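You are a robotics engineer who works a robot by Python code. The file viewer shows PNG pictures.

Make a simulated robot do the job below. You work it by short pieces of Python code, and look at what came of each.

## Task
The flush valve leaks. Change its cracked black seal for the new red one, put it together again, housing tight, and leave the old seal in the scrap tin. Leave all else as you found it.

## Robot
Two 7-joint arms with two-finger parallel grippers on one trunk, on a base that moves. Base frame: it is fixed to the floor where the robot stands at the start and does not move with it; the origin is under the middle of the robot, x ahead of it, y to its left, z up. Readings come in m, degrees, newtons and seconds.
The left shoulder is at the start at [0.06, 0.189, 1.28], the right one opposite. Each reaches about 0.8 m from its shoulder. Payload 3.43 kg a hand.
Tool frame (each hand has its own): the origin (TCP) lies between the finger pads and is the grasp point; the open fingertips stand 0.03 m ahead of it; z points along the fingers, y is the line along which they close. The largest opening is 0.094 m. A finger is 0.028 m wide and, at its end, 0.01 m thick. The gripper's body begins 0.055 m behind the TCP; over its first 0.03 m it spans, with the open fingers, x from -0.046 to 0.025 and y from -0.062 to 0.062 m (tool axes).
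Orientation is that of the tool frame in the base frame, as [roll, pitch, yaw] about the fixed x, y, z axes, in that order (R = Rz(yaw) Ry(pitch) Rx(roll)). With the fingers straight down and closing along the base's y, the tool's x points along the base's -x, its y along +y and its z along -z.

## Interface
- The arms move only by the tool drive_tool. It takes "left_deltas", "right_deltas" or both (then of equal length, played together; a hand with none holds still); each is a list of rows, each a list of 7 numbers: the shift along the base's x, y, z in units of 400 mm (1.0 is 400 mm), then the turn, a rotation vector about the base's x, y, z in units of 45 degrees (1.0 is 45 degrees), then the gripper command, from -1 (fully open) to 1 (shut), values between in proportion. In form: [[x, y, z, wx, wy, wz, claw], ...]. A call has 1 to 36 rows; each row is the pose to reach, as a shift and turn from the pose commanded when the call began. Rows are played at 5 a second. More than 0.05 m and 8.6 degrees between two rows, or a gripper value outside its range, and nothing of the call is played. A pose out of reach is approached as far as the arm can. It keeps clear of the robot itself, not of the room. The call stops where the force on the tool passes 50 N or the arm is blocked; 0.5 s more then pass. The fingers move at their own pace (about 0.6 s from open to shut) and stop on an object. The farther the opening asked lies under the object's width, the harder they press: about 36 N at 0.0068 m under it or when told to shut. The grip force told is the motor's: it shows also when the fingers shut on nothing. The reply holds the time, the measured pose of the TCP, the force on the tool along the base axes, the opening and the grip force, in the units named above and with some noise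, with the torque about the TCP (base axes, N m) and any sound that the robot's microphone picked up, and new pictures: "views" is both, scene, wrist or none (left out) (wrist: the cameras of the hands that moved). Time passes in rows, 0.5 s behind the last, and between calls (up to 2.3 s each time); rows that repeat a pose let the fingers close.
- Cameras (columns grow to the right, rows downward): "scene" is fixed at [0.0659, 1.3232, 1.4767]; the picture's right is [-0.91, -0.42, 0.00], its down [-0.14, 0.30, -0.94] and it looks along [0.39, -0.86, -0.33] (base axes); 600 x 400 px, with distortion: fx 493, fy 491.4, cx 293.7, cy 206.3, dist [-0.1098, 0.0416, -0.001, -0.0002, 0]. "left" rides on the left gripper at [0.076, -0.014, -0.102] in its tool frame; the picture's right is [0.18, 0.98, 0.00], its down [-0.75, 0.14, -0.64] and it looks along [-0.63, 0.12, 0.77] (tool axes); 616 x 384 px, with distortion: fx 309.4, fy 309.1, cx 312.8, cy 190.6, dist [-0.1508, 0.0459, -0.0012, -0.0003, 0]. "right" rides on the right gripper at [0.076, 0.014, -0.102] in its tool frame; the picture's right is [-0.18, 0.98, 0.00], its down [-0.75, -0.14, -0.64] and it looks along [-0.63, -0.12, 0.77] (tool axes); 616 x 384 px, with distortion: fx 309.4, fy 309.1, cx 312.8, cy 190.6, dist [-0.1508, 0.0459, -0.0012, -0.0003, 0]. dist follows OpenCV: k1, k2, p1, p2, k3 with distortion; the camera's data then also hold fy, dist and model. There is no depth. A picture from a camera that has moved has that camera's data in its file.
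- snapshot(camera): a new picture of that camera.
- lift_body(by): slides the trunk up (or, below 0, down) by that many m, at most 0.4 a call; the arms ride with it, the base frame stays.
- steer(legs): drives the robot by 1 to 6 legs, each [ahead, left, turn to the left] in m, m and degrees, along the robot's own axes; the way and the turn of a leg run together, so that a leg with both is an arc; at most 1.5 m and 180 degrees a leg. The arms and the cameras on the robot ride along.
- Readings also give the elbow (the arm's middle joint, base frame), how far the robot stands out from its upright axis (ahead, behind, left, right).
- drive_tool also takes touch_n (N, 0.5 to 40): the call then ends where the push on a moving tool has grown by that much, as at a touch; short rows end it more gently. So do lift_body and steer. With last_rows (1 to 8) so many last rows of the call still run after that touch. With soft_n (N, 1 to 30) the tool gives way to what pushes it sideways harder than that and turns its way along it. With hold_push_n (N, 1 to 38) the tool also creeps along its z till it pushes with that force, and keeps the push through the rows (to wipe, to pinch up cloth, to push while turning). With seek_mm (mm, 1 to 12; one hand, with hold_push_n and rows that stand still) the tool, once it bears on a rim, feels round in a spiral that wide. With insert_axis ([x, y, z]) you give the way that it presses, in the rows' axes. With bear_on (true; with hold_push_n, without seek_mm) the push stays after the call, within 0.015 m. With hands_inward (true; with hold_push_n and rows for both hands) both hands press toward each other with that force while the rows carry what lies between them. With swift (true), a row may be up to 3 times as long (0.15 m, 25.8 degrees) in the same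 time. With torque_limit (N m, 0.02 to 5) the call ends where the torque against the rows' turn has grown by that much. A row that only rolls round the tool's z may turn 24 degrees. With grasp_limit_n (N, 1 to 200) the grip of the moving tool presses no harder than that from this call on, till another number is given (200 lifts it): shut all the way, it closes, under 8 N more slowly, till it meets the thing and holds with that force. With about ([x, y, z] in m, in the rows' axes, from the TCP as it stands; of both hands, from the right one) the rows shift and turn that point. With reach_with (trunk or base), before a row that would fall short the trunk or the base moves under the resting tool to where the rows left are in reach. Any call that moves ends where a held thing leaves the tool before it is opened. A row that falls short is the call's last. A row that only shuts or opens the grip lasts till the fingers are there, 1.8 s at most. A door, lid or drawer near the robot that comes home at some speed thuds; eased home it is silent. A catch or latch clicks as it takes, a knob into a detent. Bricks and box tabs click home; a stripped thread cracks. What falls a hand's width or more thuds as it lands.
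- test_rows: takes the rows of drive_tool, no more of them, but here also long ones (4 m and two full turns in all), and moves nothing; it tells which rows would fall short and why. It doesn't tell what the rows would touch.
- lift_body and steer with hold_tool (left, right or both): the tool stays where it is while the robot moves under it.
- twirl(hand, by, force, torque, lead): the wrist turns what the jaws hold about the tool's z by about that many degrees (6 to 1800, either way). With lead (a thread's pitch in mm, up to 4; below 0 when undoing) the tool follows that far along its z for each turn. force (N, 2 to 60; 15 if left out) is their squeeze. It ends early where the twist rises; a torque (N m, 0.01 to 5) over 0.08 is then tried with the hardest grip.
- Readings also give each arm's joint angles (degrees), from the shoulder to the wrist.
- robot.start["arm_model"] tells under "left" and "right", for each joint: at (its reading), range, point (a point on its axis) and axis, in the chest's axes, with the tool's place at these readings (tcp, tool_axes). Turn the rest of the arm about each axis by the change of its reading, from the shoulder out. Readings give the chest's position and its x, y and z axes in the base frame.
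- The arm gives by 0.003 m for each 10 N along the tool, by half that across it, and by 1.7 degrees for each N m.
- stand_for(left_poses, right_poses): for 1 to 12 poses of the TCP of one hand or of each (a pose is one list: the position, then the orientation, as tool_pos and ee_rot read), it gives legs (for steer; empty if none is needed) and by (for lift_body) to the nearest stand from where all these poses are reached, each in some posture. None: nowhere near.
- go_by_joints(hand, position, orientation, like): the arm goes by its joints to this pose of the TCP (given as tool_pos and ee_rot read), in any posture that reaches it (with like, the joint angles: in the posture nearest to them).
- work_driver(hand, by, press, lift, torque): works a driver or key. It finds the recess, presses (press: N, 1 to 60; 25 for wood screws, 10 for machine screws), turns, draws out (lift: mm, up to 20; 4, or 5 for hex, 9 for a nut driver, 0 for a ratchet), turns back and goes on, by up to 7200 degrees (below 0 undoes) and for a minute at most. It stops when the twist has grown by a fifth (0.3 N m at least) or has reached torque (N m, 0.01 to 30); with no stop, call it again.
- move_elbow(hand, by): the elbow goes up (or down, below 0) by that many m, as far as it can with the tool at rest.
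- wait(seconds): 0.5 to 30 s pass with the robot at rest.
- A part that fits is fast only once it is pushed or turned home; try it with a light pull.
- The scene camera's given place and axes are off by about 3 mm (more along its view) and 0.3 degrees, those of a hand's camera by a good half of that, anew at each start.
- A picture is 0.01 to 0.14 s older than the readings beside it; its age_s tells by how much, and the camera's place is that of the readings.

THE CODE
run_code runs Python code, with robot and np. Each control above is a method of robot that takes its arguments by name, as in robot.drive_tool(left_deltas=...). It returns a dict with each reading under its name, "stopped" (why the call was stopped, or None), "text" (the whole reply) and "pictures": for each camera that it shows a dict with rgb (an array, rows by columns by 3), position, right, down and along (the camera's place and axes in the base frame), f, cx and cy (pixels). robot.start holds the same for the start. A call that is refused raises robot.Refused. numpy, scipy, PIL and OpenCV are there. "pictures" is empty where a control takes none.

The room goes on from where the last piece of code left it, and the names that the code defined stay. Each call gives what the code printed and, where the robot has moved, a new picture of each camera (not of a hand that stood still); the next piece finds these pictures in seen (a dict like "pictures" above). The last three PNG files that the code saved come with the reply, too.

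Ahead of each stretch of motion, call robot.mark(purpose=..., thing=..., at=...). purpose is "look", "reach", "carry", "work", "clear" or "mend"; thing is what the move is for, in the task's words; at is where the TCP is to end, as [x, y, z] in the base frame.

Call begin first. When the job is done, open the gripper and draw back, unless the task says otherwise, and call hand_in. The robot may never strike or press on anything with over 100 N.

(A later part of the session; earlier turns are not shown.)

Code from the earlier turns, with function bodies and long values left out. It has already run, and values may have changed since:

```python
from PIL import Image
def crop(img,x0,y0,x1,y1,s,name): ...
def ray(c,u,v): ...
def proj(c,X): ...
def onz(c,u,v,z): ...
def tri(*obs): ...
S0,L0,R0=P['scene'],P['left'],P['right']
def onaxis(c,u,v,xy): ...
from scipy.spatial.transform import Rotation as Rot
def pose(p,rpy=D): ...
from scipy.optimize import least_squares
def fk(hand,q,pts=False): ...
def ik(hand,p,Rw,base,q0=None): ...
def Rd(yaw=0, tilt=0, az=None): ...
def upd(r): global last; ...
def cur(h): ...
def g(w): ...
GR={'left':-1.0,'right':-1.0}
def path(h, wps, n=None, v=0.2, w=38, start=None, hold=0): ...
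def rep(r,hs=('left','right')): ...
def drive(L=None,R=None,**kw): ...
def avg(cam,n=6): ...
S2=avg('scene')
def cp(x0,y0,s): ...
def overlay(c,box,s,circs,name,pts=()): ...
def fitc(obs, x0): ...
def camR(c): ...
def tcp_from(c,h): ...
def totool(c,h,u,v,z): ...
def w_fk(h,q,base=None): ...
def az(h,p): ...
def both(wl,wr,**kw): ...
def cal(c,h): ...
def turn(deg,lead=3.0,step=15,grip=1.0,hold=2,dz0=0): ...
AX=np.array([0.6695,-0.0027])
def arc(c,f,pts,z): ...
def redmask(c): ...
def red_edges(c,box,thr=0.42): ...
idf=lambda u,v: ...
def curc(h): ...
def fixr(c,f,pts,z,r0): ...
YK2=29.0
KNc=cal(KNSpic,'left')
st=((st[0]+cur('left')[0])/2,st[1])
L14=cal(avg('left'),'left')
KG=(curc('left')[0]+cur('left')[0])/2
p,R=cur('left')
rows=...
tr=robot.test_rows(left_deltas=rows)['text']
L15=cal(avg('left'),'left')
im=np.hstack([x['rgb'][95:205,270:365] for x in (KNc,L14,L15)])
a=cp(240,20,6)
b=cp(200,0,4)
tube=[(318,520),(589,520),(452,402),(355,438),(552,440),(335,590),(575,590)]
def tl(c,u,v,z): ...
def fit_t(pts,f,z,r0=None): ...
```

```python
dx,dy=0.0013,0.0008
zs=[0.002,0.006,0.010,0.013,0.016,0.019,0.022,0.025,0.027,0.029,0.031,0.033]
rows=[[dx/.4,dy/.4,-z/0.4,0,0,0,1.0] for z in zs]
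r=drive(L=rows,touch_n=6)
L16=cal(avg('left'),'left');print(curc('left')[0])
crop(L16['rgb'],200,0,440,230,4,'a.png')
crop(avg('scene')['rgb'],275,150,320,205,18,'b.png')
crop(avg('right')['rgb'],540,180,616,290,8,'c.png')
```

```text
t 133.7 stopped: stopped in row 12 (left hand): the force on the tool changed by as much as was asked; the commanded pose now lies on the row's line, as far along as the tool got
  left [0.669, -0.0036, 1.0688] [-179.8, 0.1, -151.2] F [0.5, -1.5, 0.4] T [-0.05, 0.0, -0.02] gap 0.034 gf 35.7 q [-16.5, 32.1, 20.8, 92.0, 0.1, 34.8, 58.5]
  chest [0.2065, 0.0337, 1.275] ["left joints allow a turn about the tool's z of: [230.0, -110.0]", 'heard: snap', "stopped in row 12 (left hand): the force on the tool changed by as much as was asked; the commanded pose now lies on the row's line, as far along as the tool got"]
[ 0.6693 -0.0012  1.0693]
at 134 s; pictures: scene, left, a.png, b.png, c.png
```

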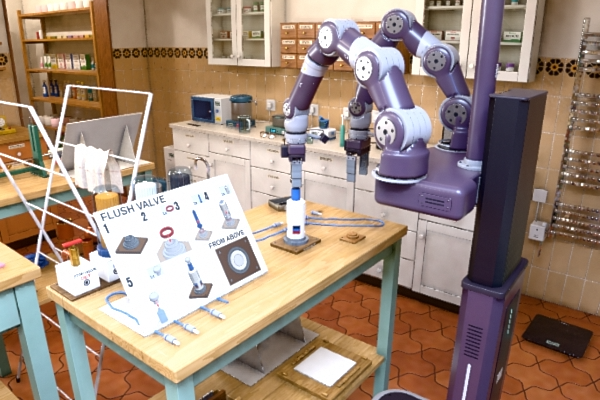

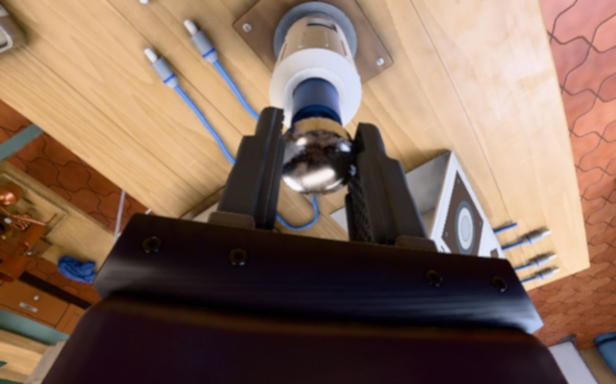

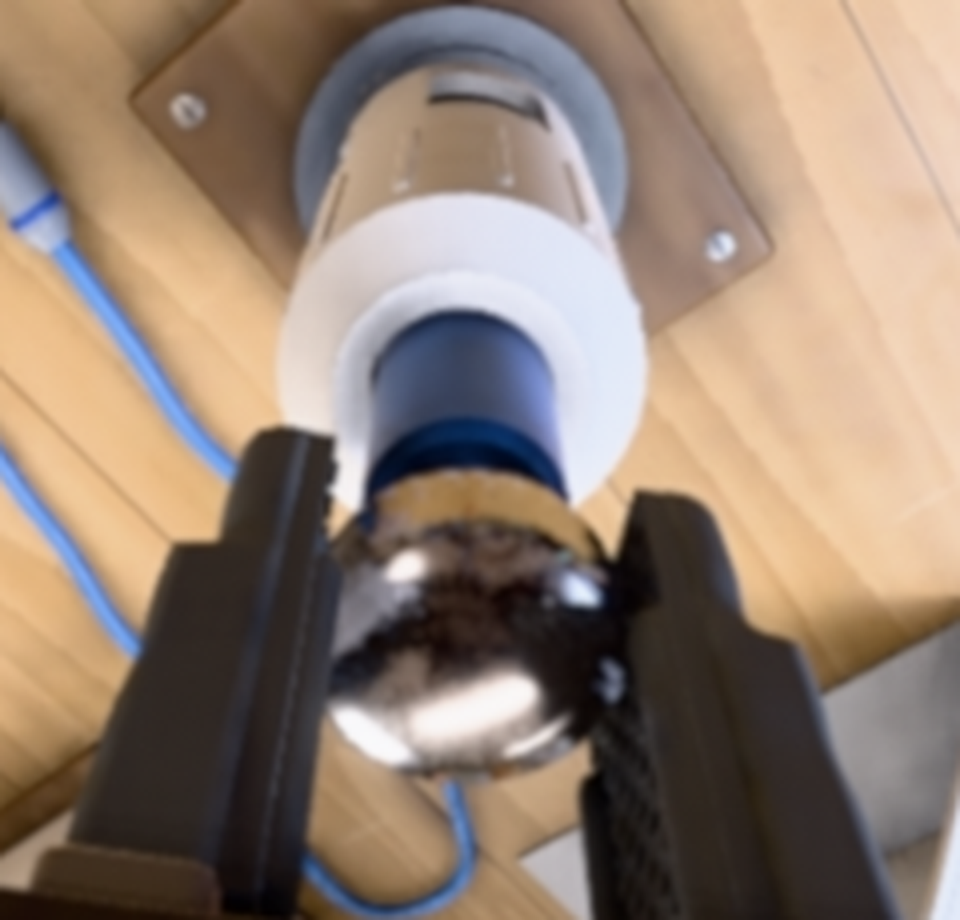

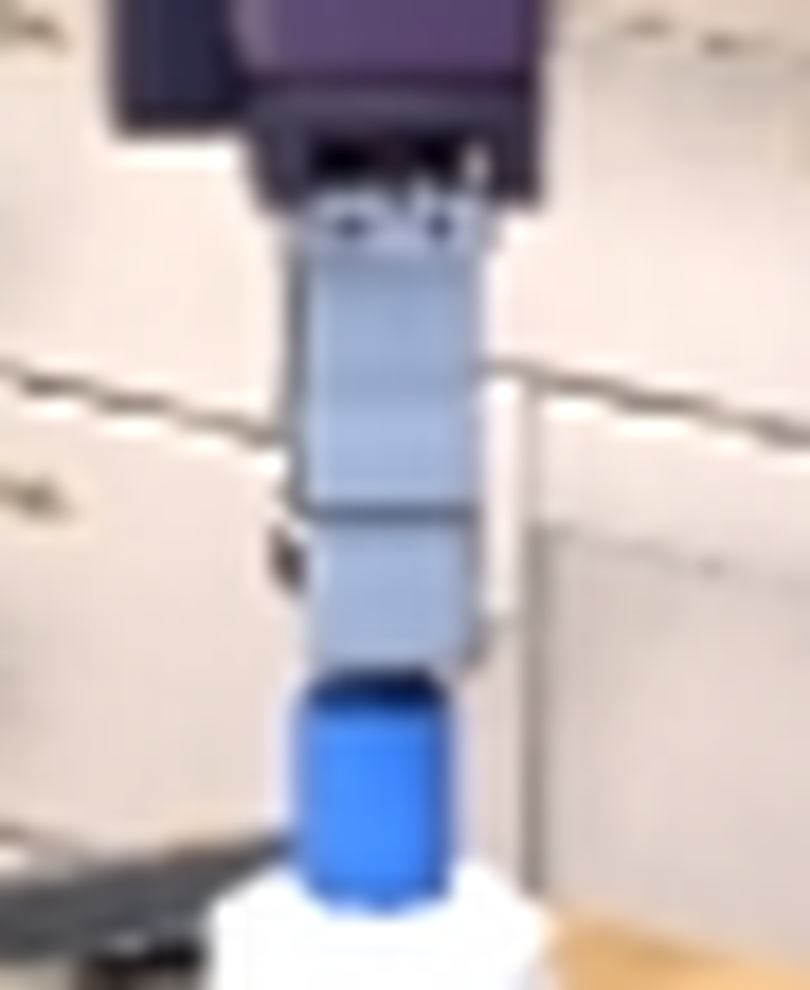

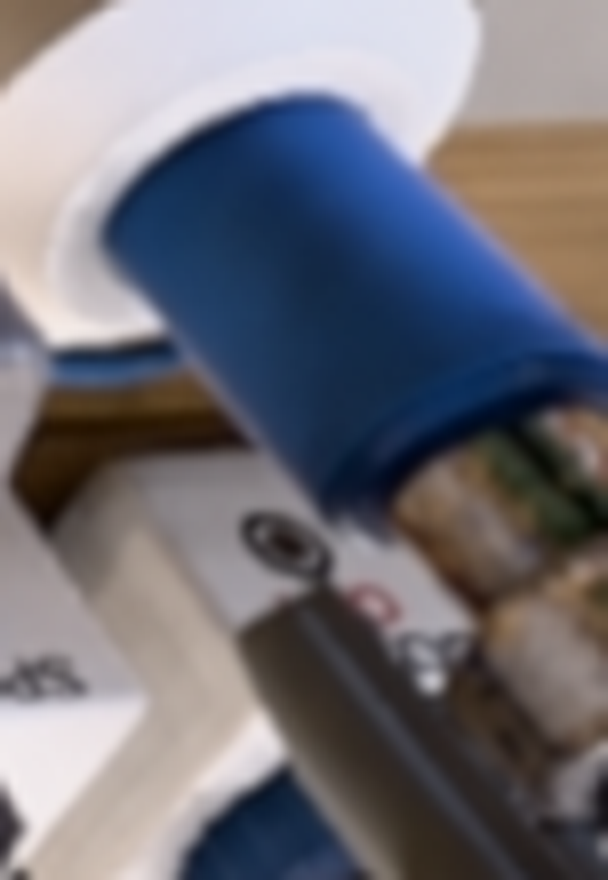

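```python
robot.mark(purpose='work',thing='flush valve knob',at=[0.669,-0.003,1.077])
Ra=avg('right')
r=drive(L=[[0,0,z/0.4,0,0,0,1.0] for z in (0.003,0.006,0.008,0.008)],touch_n=6)
Rb_=avg('right')
im=np.hstack([Ra['rgb'][90:280,465:616],Rb_['rgb'][90:280,465:616]])
Image.fromarray(im).resize((im.shape[1]*4,im.shape[0]*4),Image.LANCZOS).save('a.png')
```

```text
t 134.7 stopped: None
  left [0.6692, -0.0007, 1.0775] [-179.8, 0.2, -151.2] F [0.7, -0.4, -1.3] T [-0.03, 0.03, 0.02] gap 0.034 gf 35.9 q [-16.6, 31.3, 20.5, 92.3, -0.1, 35.6, 58.7]
  chest [0.2065, 0.034, 1.2751] ["left joints allow a turn about the tool's z of: [230.0, -110.0]"]
at 135 s; pictures: scene, left, a.png
```

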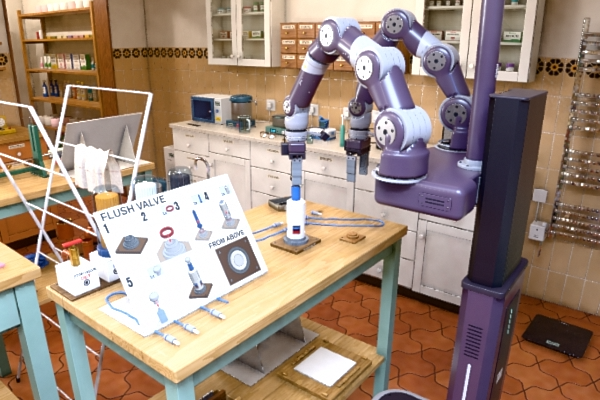

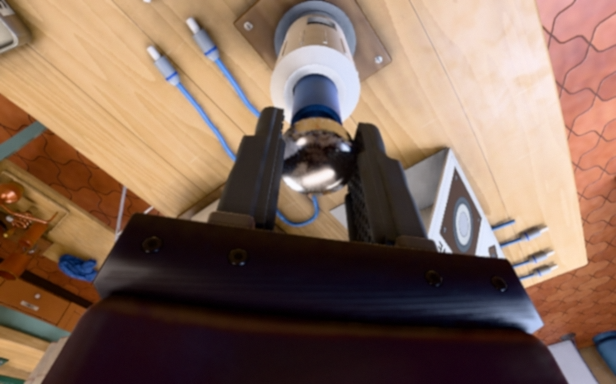

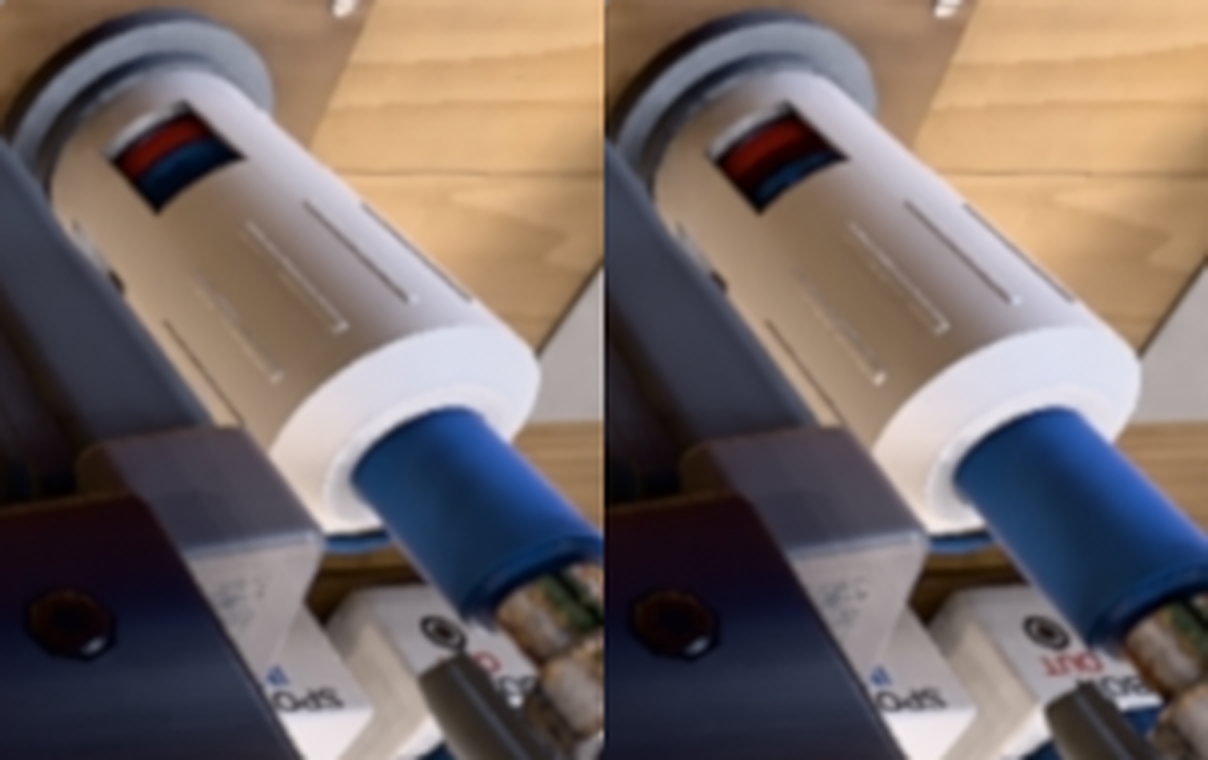

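```python
robot.mark(purpose='work',thing='flush valve knob',at=[0.669,-0.003,1.069])
r=drive(L=[[0,0,-z/0.4,0,0,0,1.0] for z in (0.004,0.008,0.011,0.014,0.016,0.016,0.016)])
print(curc('left')[0])
crop(avg('left')['rgb'],200,0,440,230,4,'a.png')
```

```text
t 136.2 stopped: None
  left [0.6693, -0.0019, 1.0696] [-179.8, 0.2, -151.1] F [-0.7, -1.3, 19.1] T [0.06, 0.18, -0.01] gap 0.034 gf 35.8 q [-16.5, 32.5, 20.8, 91.6, 0.0, 34.9, 58.5]
  chest [0.2052, 0.0335, 1.2746] ["left joints allow a turn about the tool's z of: [230.0, -110.0]"]
[ 0.6697 -0.003   1.0684]
at 136 s; pictures: scene, left, a.png
```

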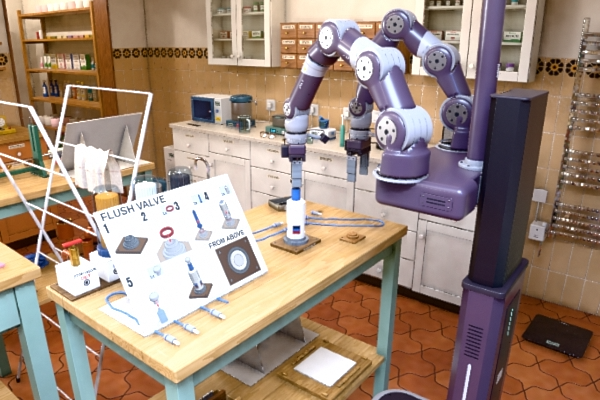

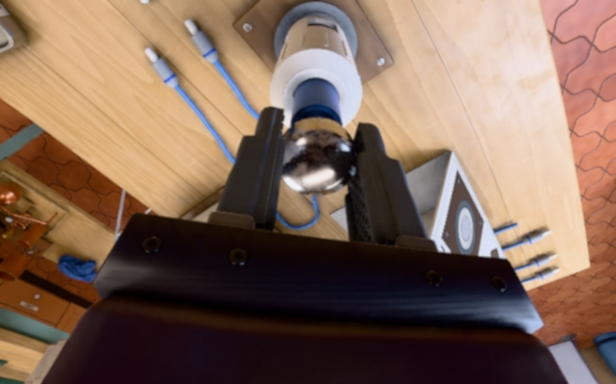

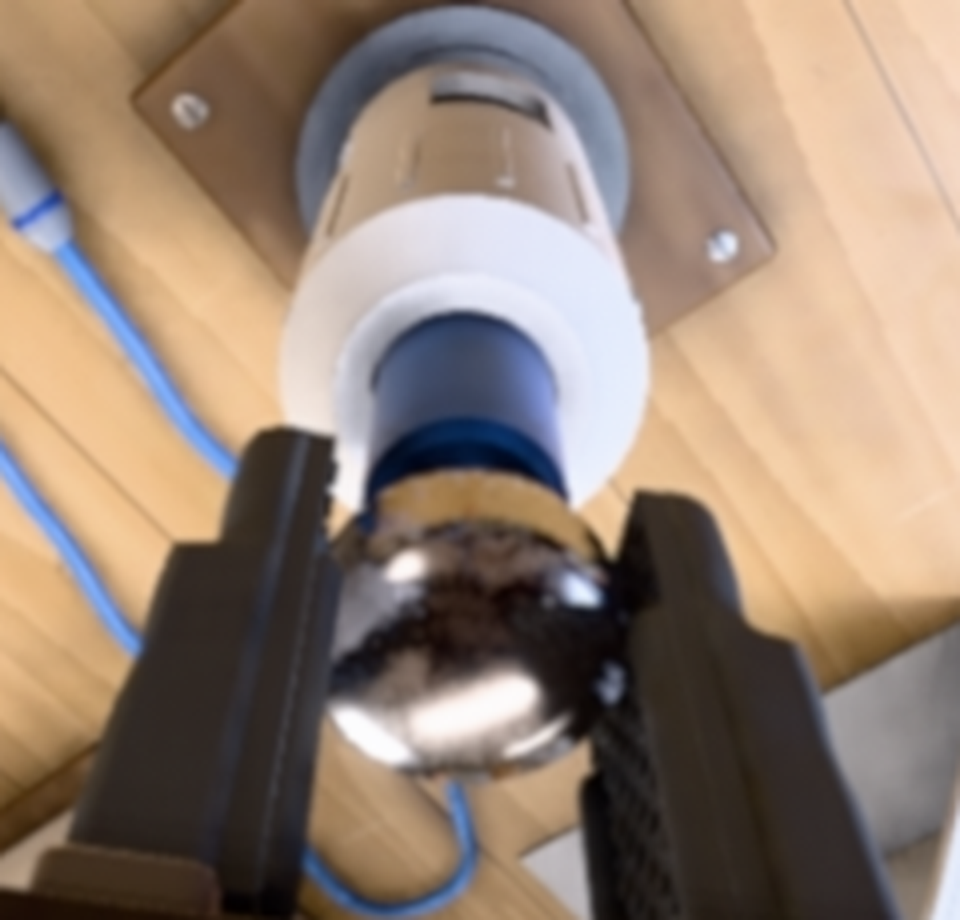

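```python
r=drive(L=[[0,0,z/0.4,0,0,0,1.0] for z in (0.004,0.008,0.0105,0.0105,0.0105,0.0105)])
print(curc('left')[0])
Rc=avg('right')
im=np.hstack([Ra['rgb'][90:280,465:616],Rc['rgb'][90:280,465:616]])
Image.fromarray(im).resize((im.shape[1]*4,im.shape[0]*4),Image.LANCZOS).save('a.png')
```

```text
t 137.5 stopped: None
  left [0.6703, -0.0015, 1.0718] [-179.7, 0.1, -151.2] F [-0.5, -1.7, -0.7] T [-0.09, -0.01, -0.01] gap 0.034 gf 36.4 q [-16.5, 31.6, 20.9, 92.3, 0.1, 34.8, 58.4]
  chest [0.2075, 0.0357, 1.275] ["left joints allow a turn about the tool's z of: [230.0, -110.0]"]
[ 0.6691 -0.0014  1.0724]
at 138 s; pictures: scene, a.png
```

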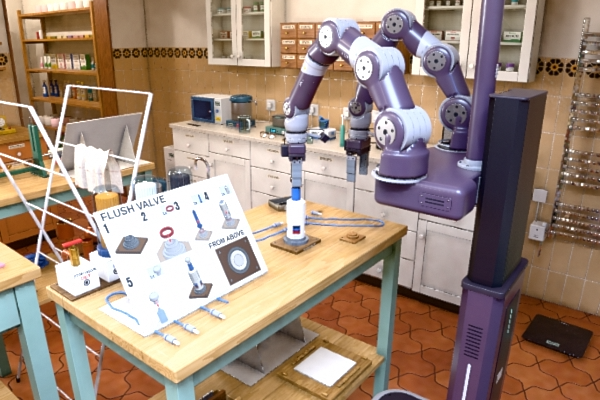

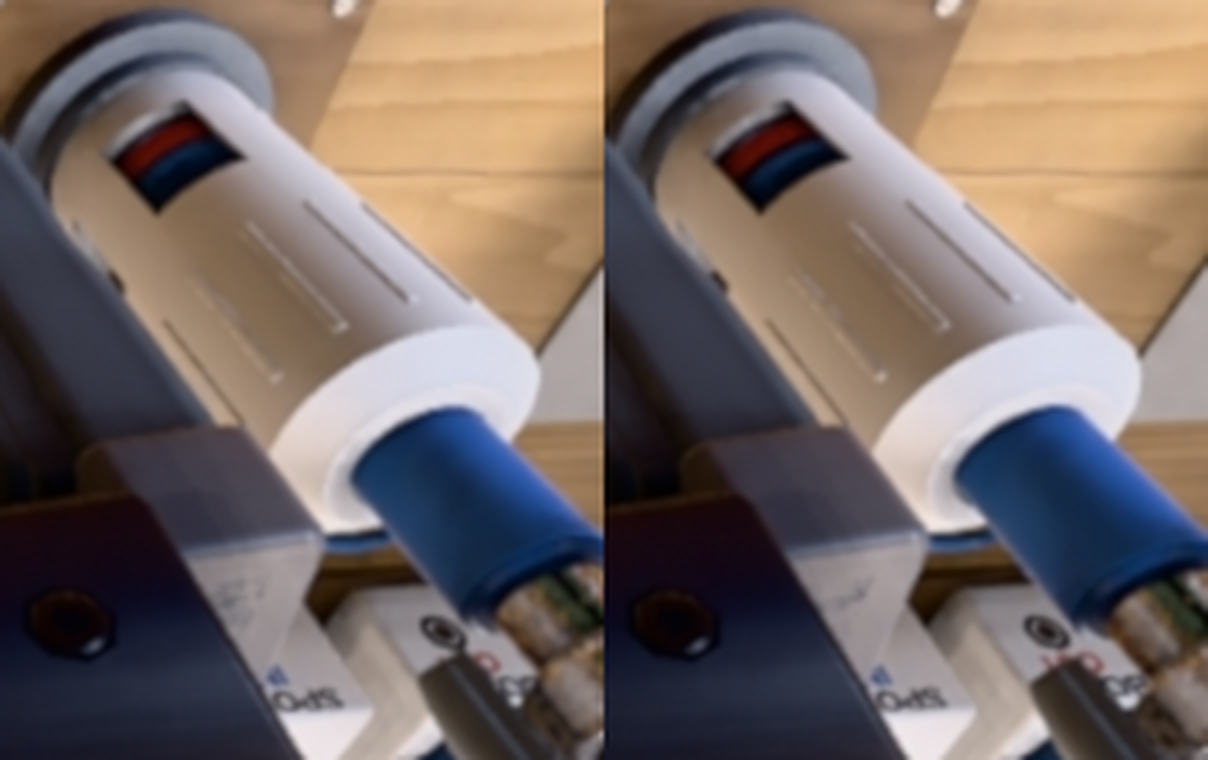

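```python
robot.mark(purpose='clear',thing='flush valve knob',at=[0.55,0.16,1.19])
z0=-0.004/.4
rows0=[[0,0,z0/2,0,0,0,1.0],[0,0,z0,0,0,0,1.0],[0,0,z0,0,0,0,1.0],[0,0,z0,0,0,0,g(0.06)]]
p,R=cur('left');GR['left']=g(0.06)
rows=path('left',[(p+[0,0,0.05],None,g(0.075)),([0.63,0.05,1.17],None,-1.0),([0.55,0.16,1.19],Rd(0),None)],v=0.16)
rows=rows0+[[x[0],x[1],x[2]+z0]+x[3:] for x in rows]
tr=robot.test_rows(left_deltas=rows)['text'];print(len(rows),tr)
r=drive(L=rows)
SF=avg('scene');RF=avg('right')
im=np.hstack([S0['rgb'][165:275,250:415],SF['rgb'][165:275,250:415]])
Image.fromarray(im).resize((im.shape[1]*5,im.shape[0]*5),Image.LANCZOS).save('a.png')
im=np.hstack([S2['rgb'][168:255,272:322],SF['rgb'][168:255,272:322]])
Image.fromarray(im).resize((im.shape[1]*11,im.shape[0]*11),Image.LANCZOS).save('b.png')
crop(RF['rgb'],440,60,616,290,4,'c.png')
```

```text
14 every row is in reach
t 140.9 stopped: None
  left [0.5491, 0.1599, 1.1875] [-180.0, -0.1, -179.8] F [-1.0, -1.1, 0.4] T [-0.02, 0.0, -0.05] gap 0.0941 gf 0.0 q [2.6, -7.8, 21.5, 127.5, 0.0, 39.0, 10.9]
  chest [0.2052, 0.0345, 1.2769] ["left joints allow a turn about the tool's z of: [180.0, -160.0]"]
at 141 s; pictures: scene, left, a.png, b.png, c.png
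```

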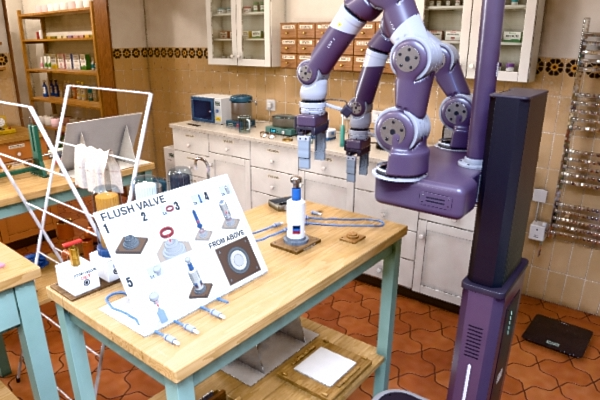

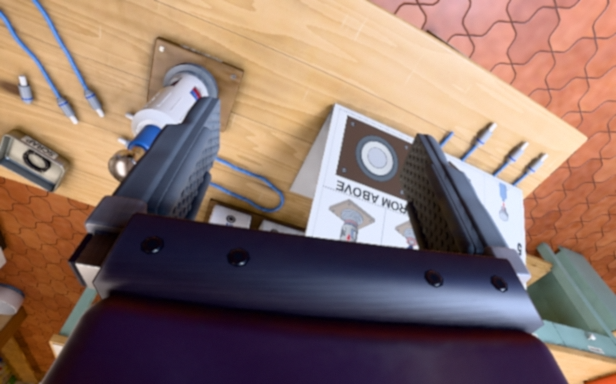

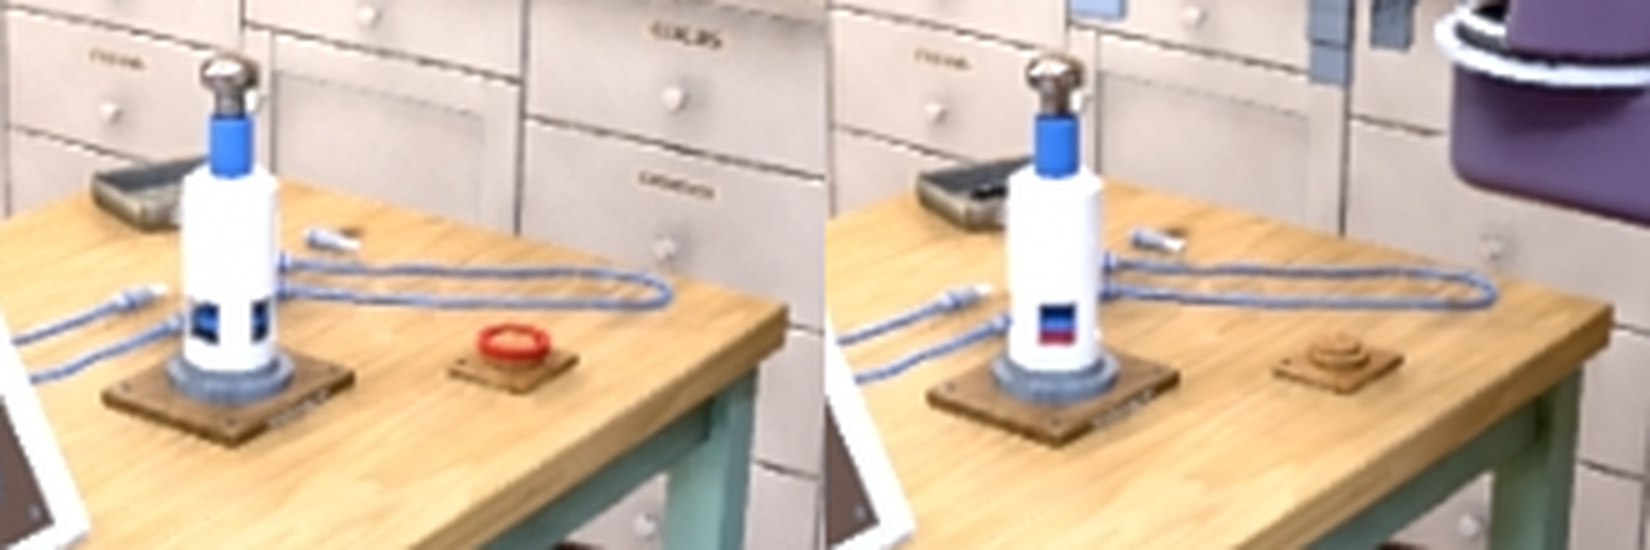

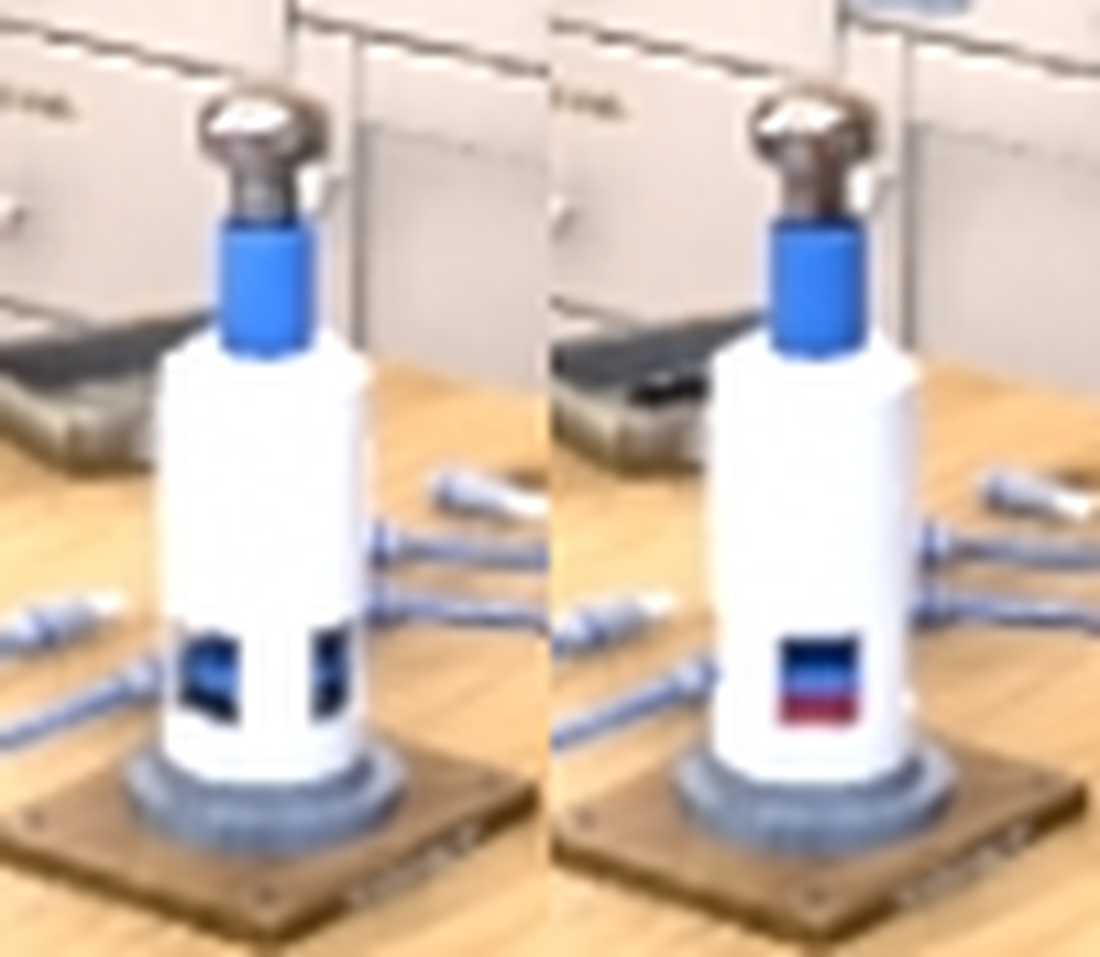

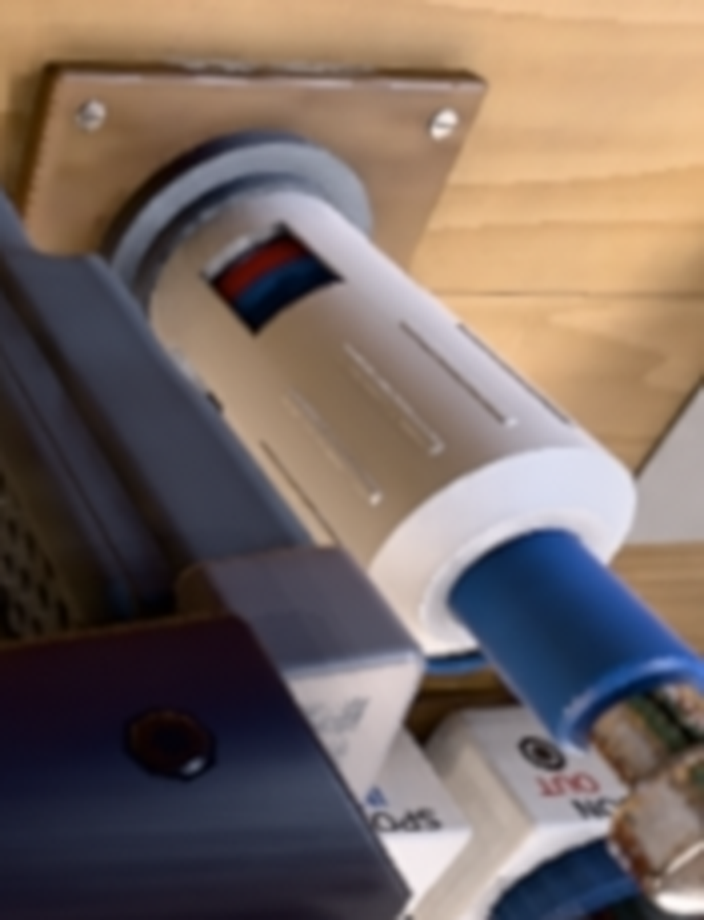

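Request:
hand_in()

```text
Handed in.
```

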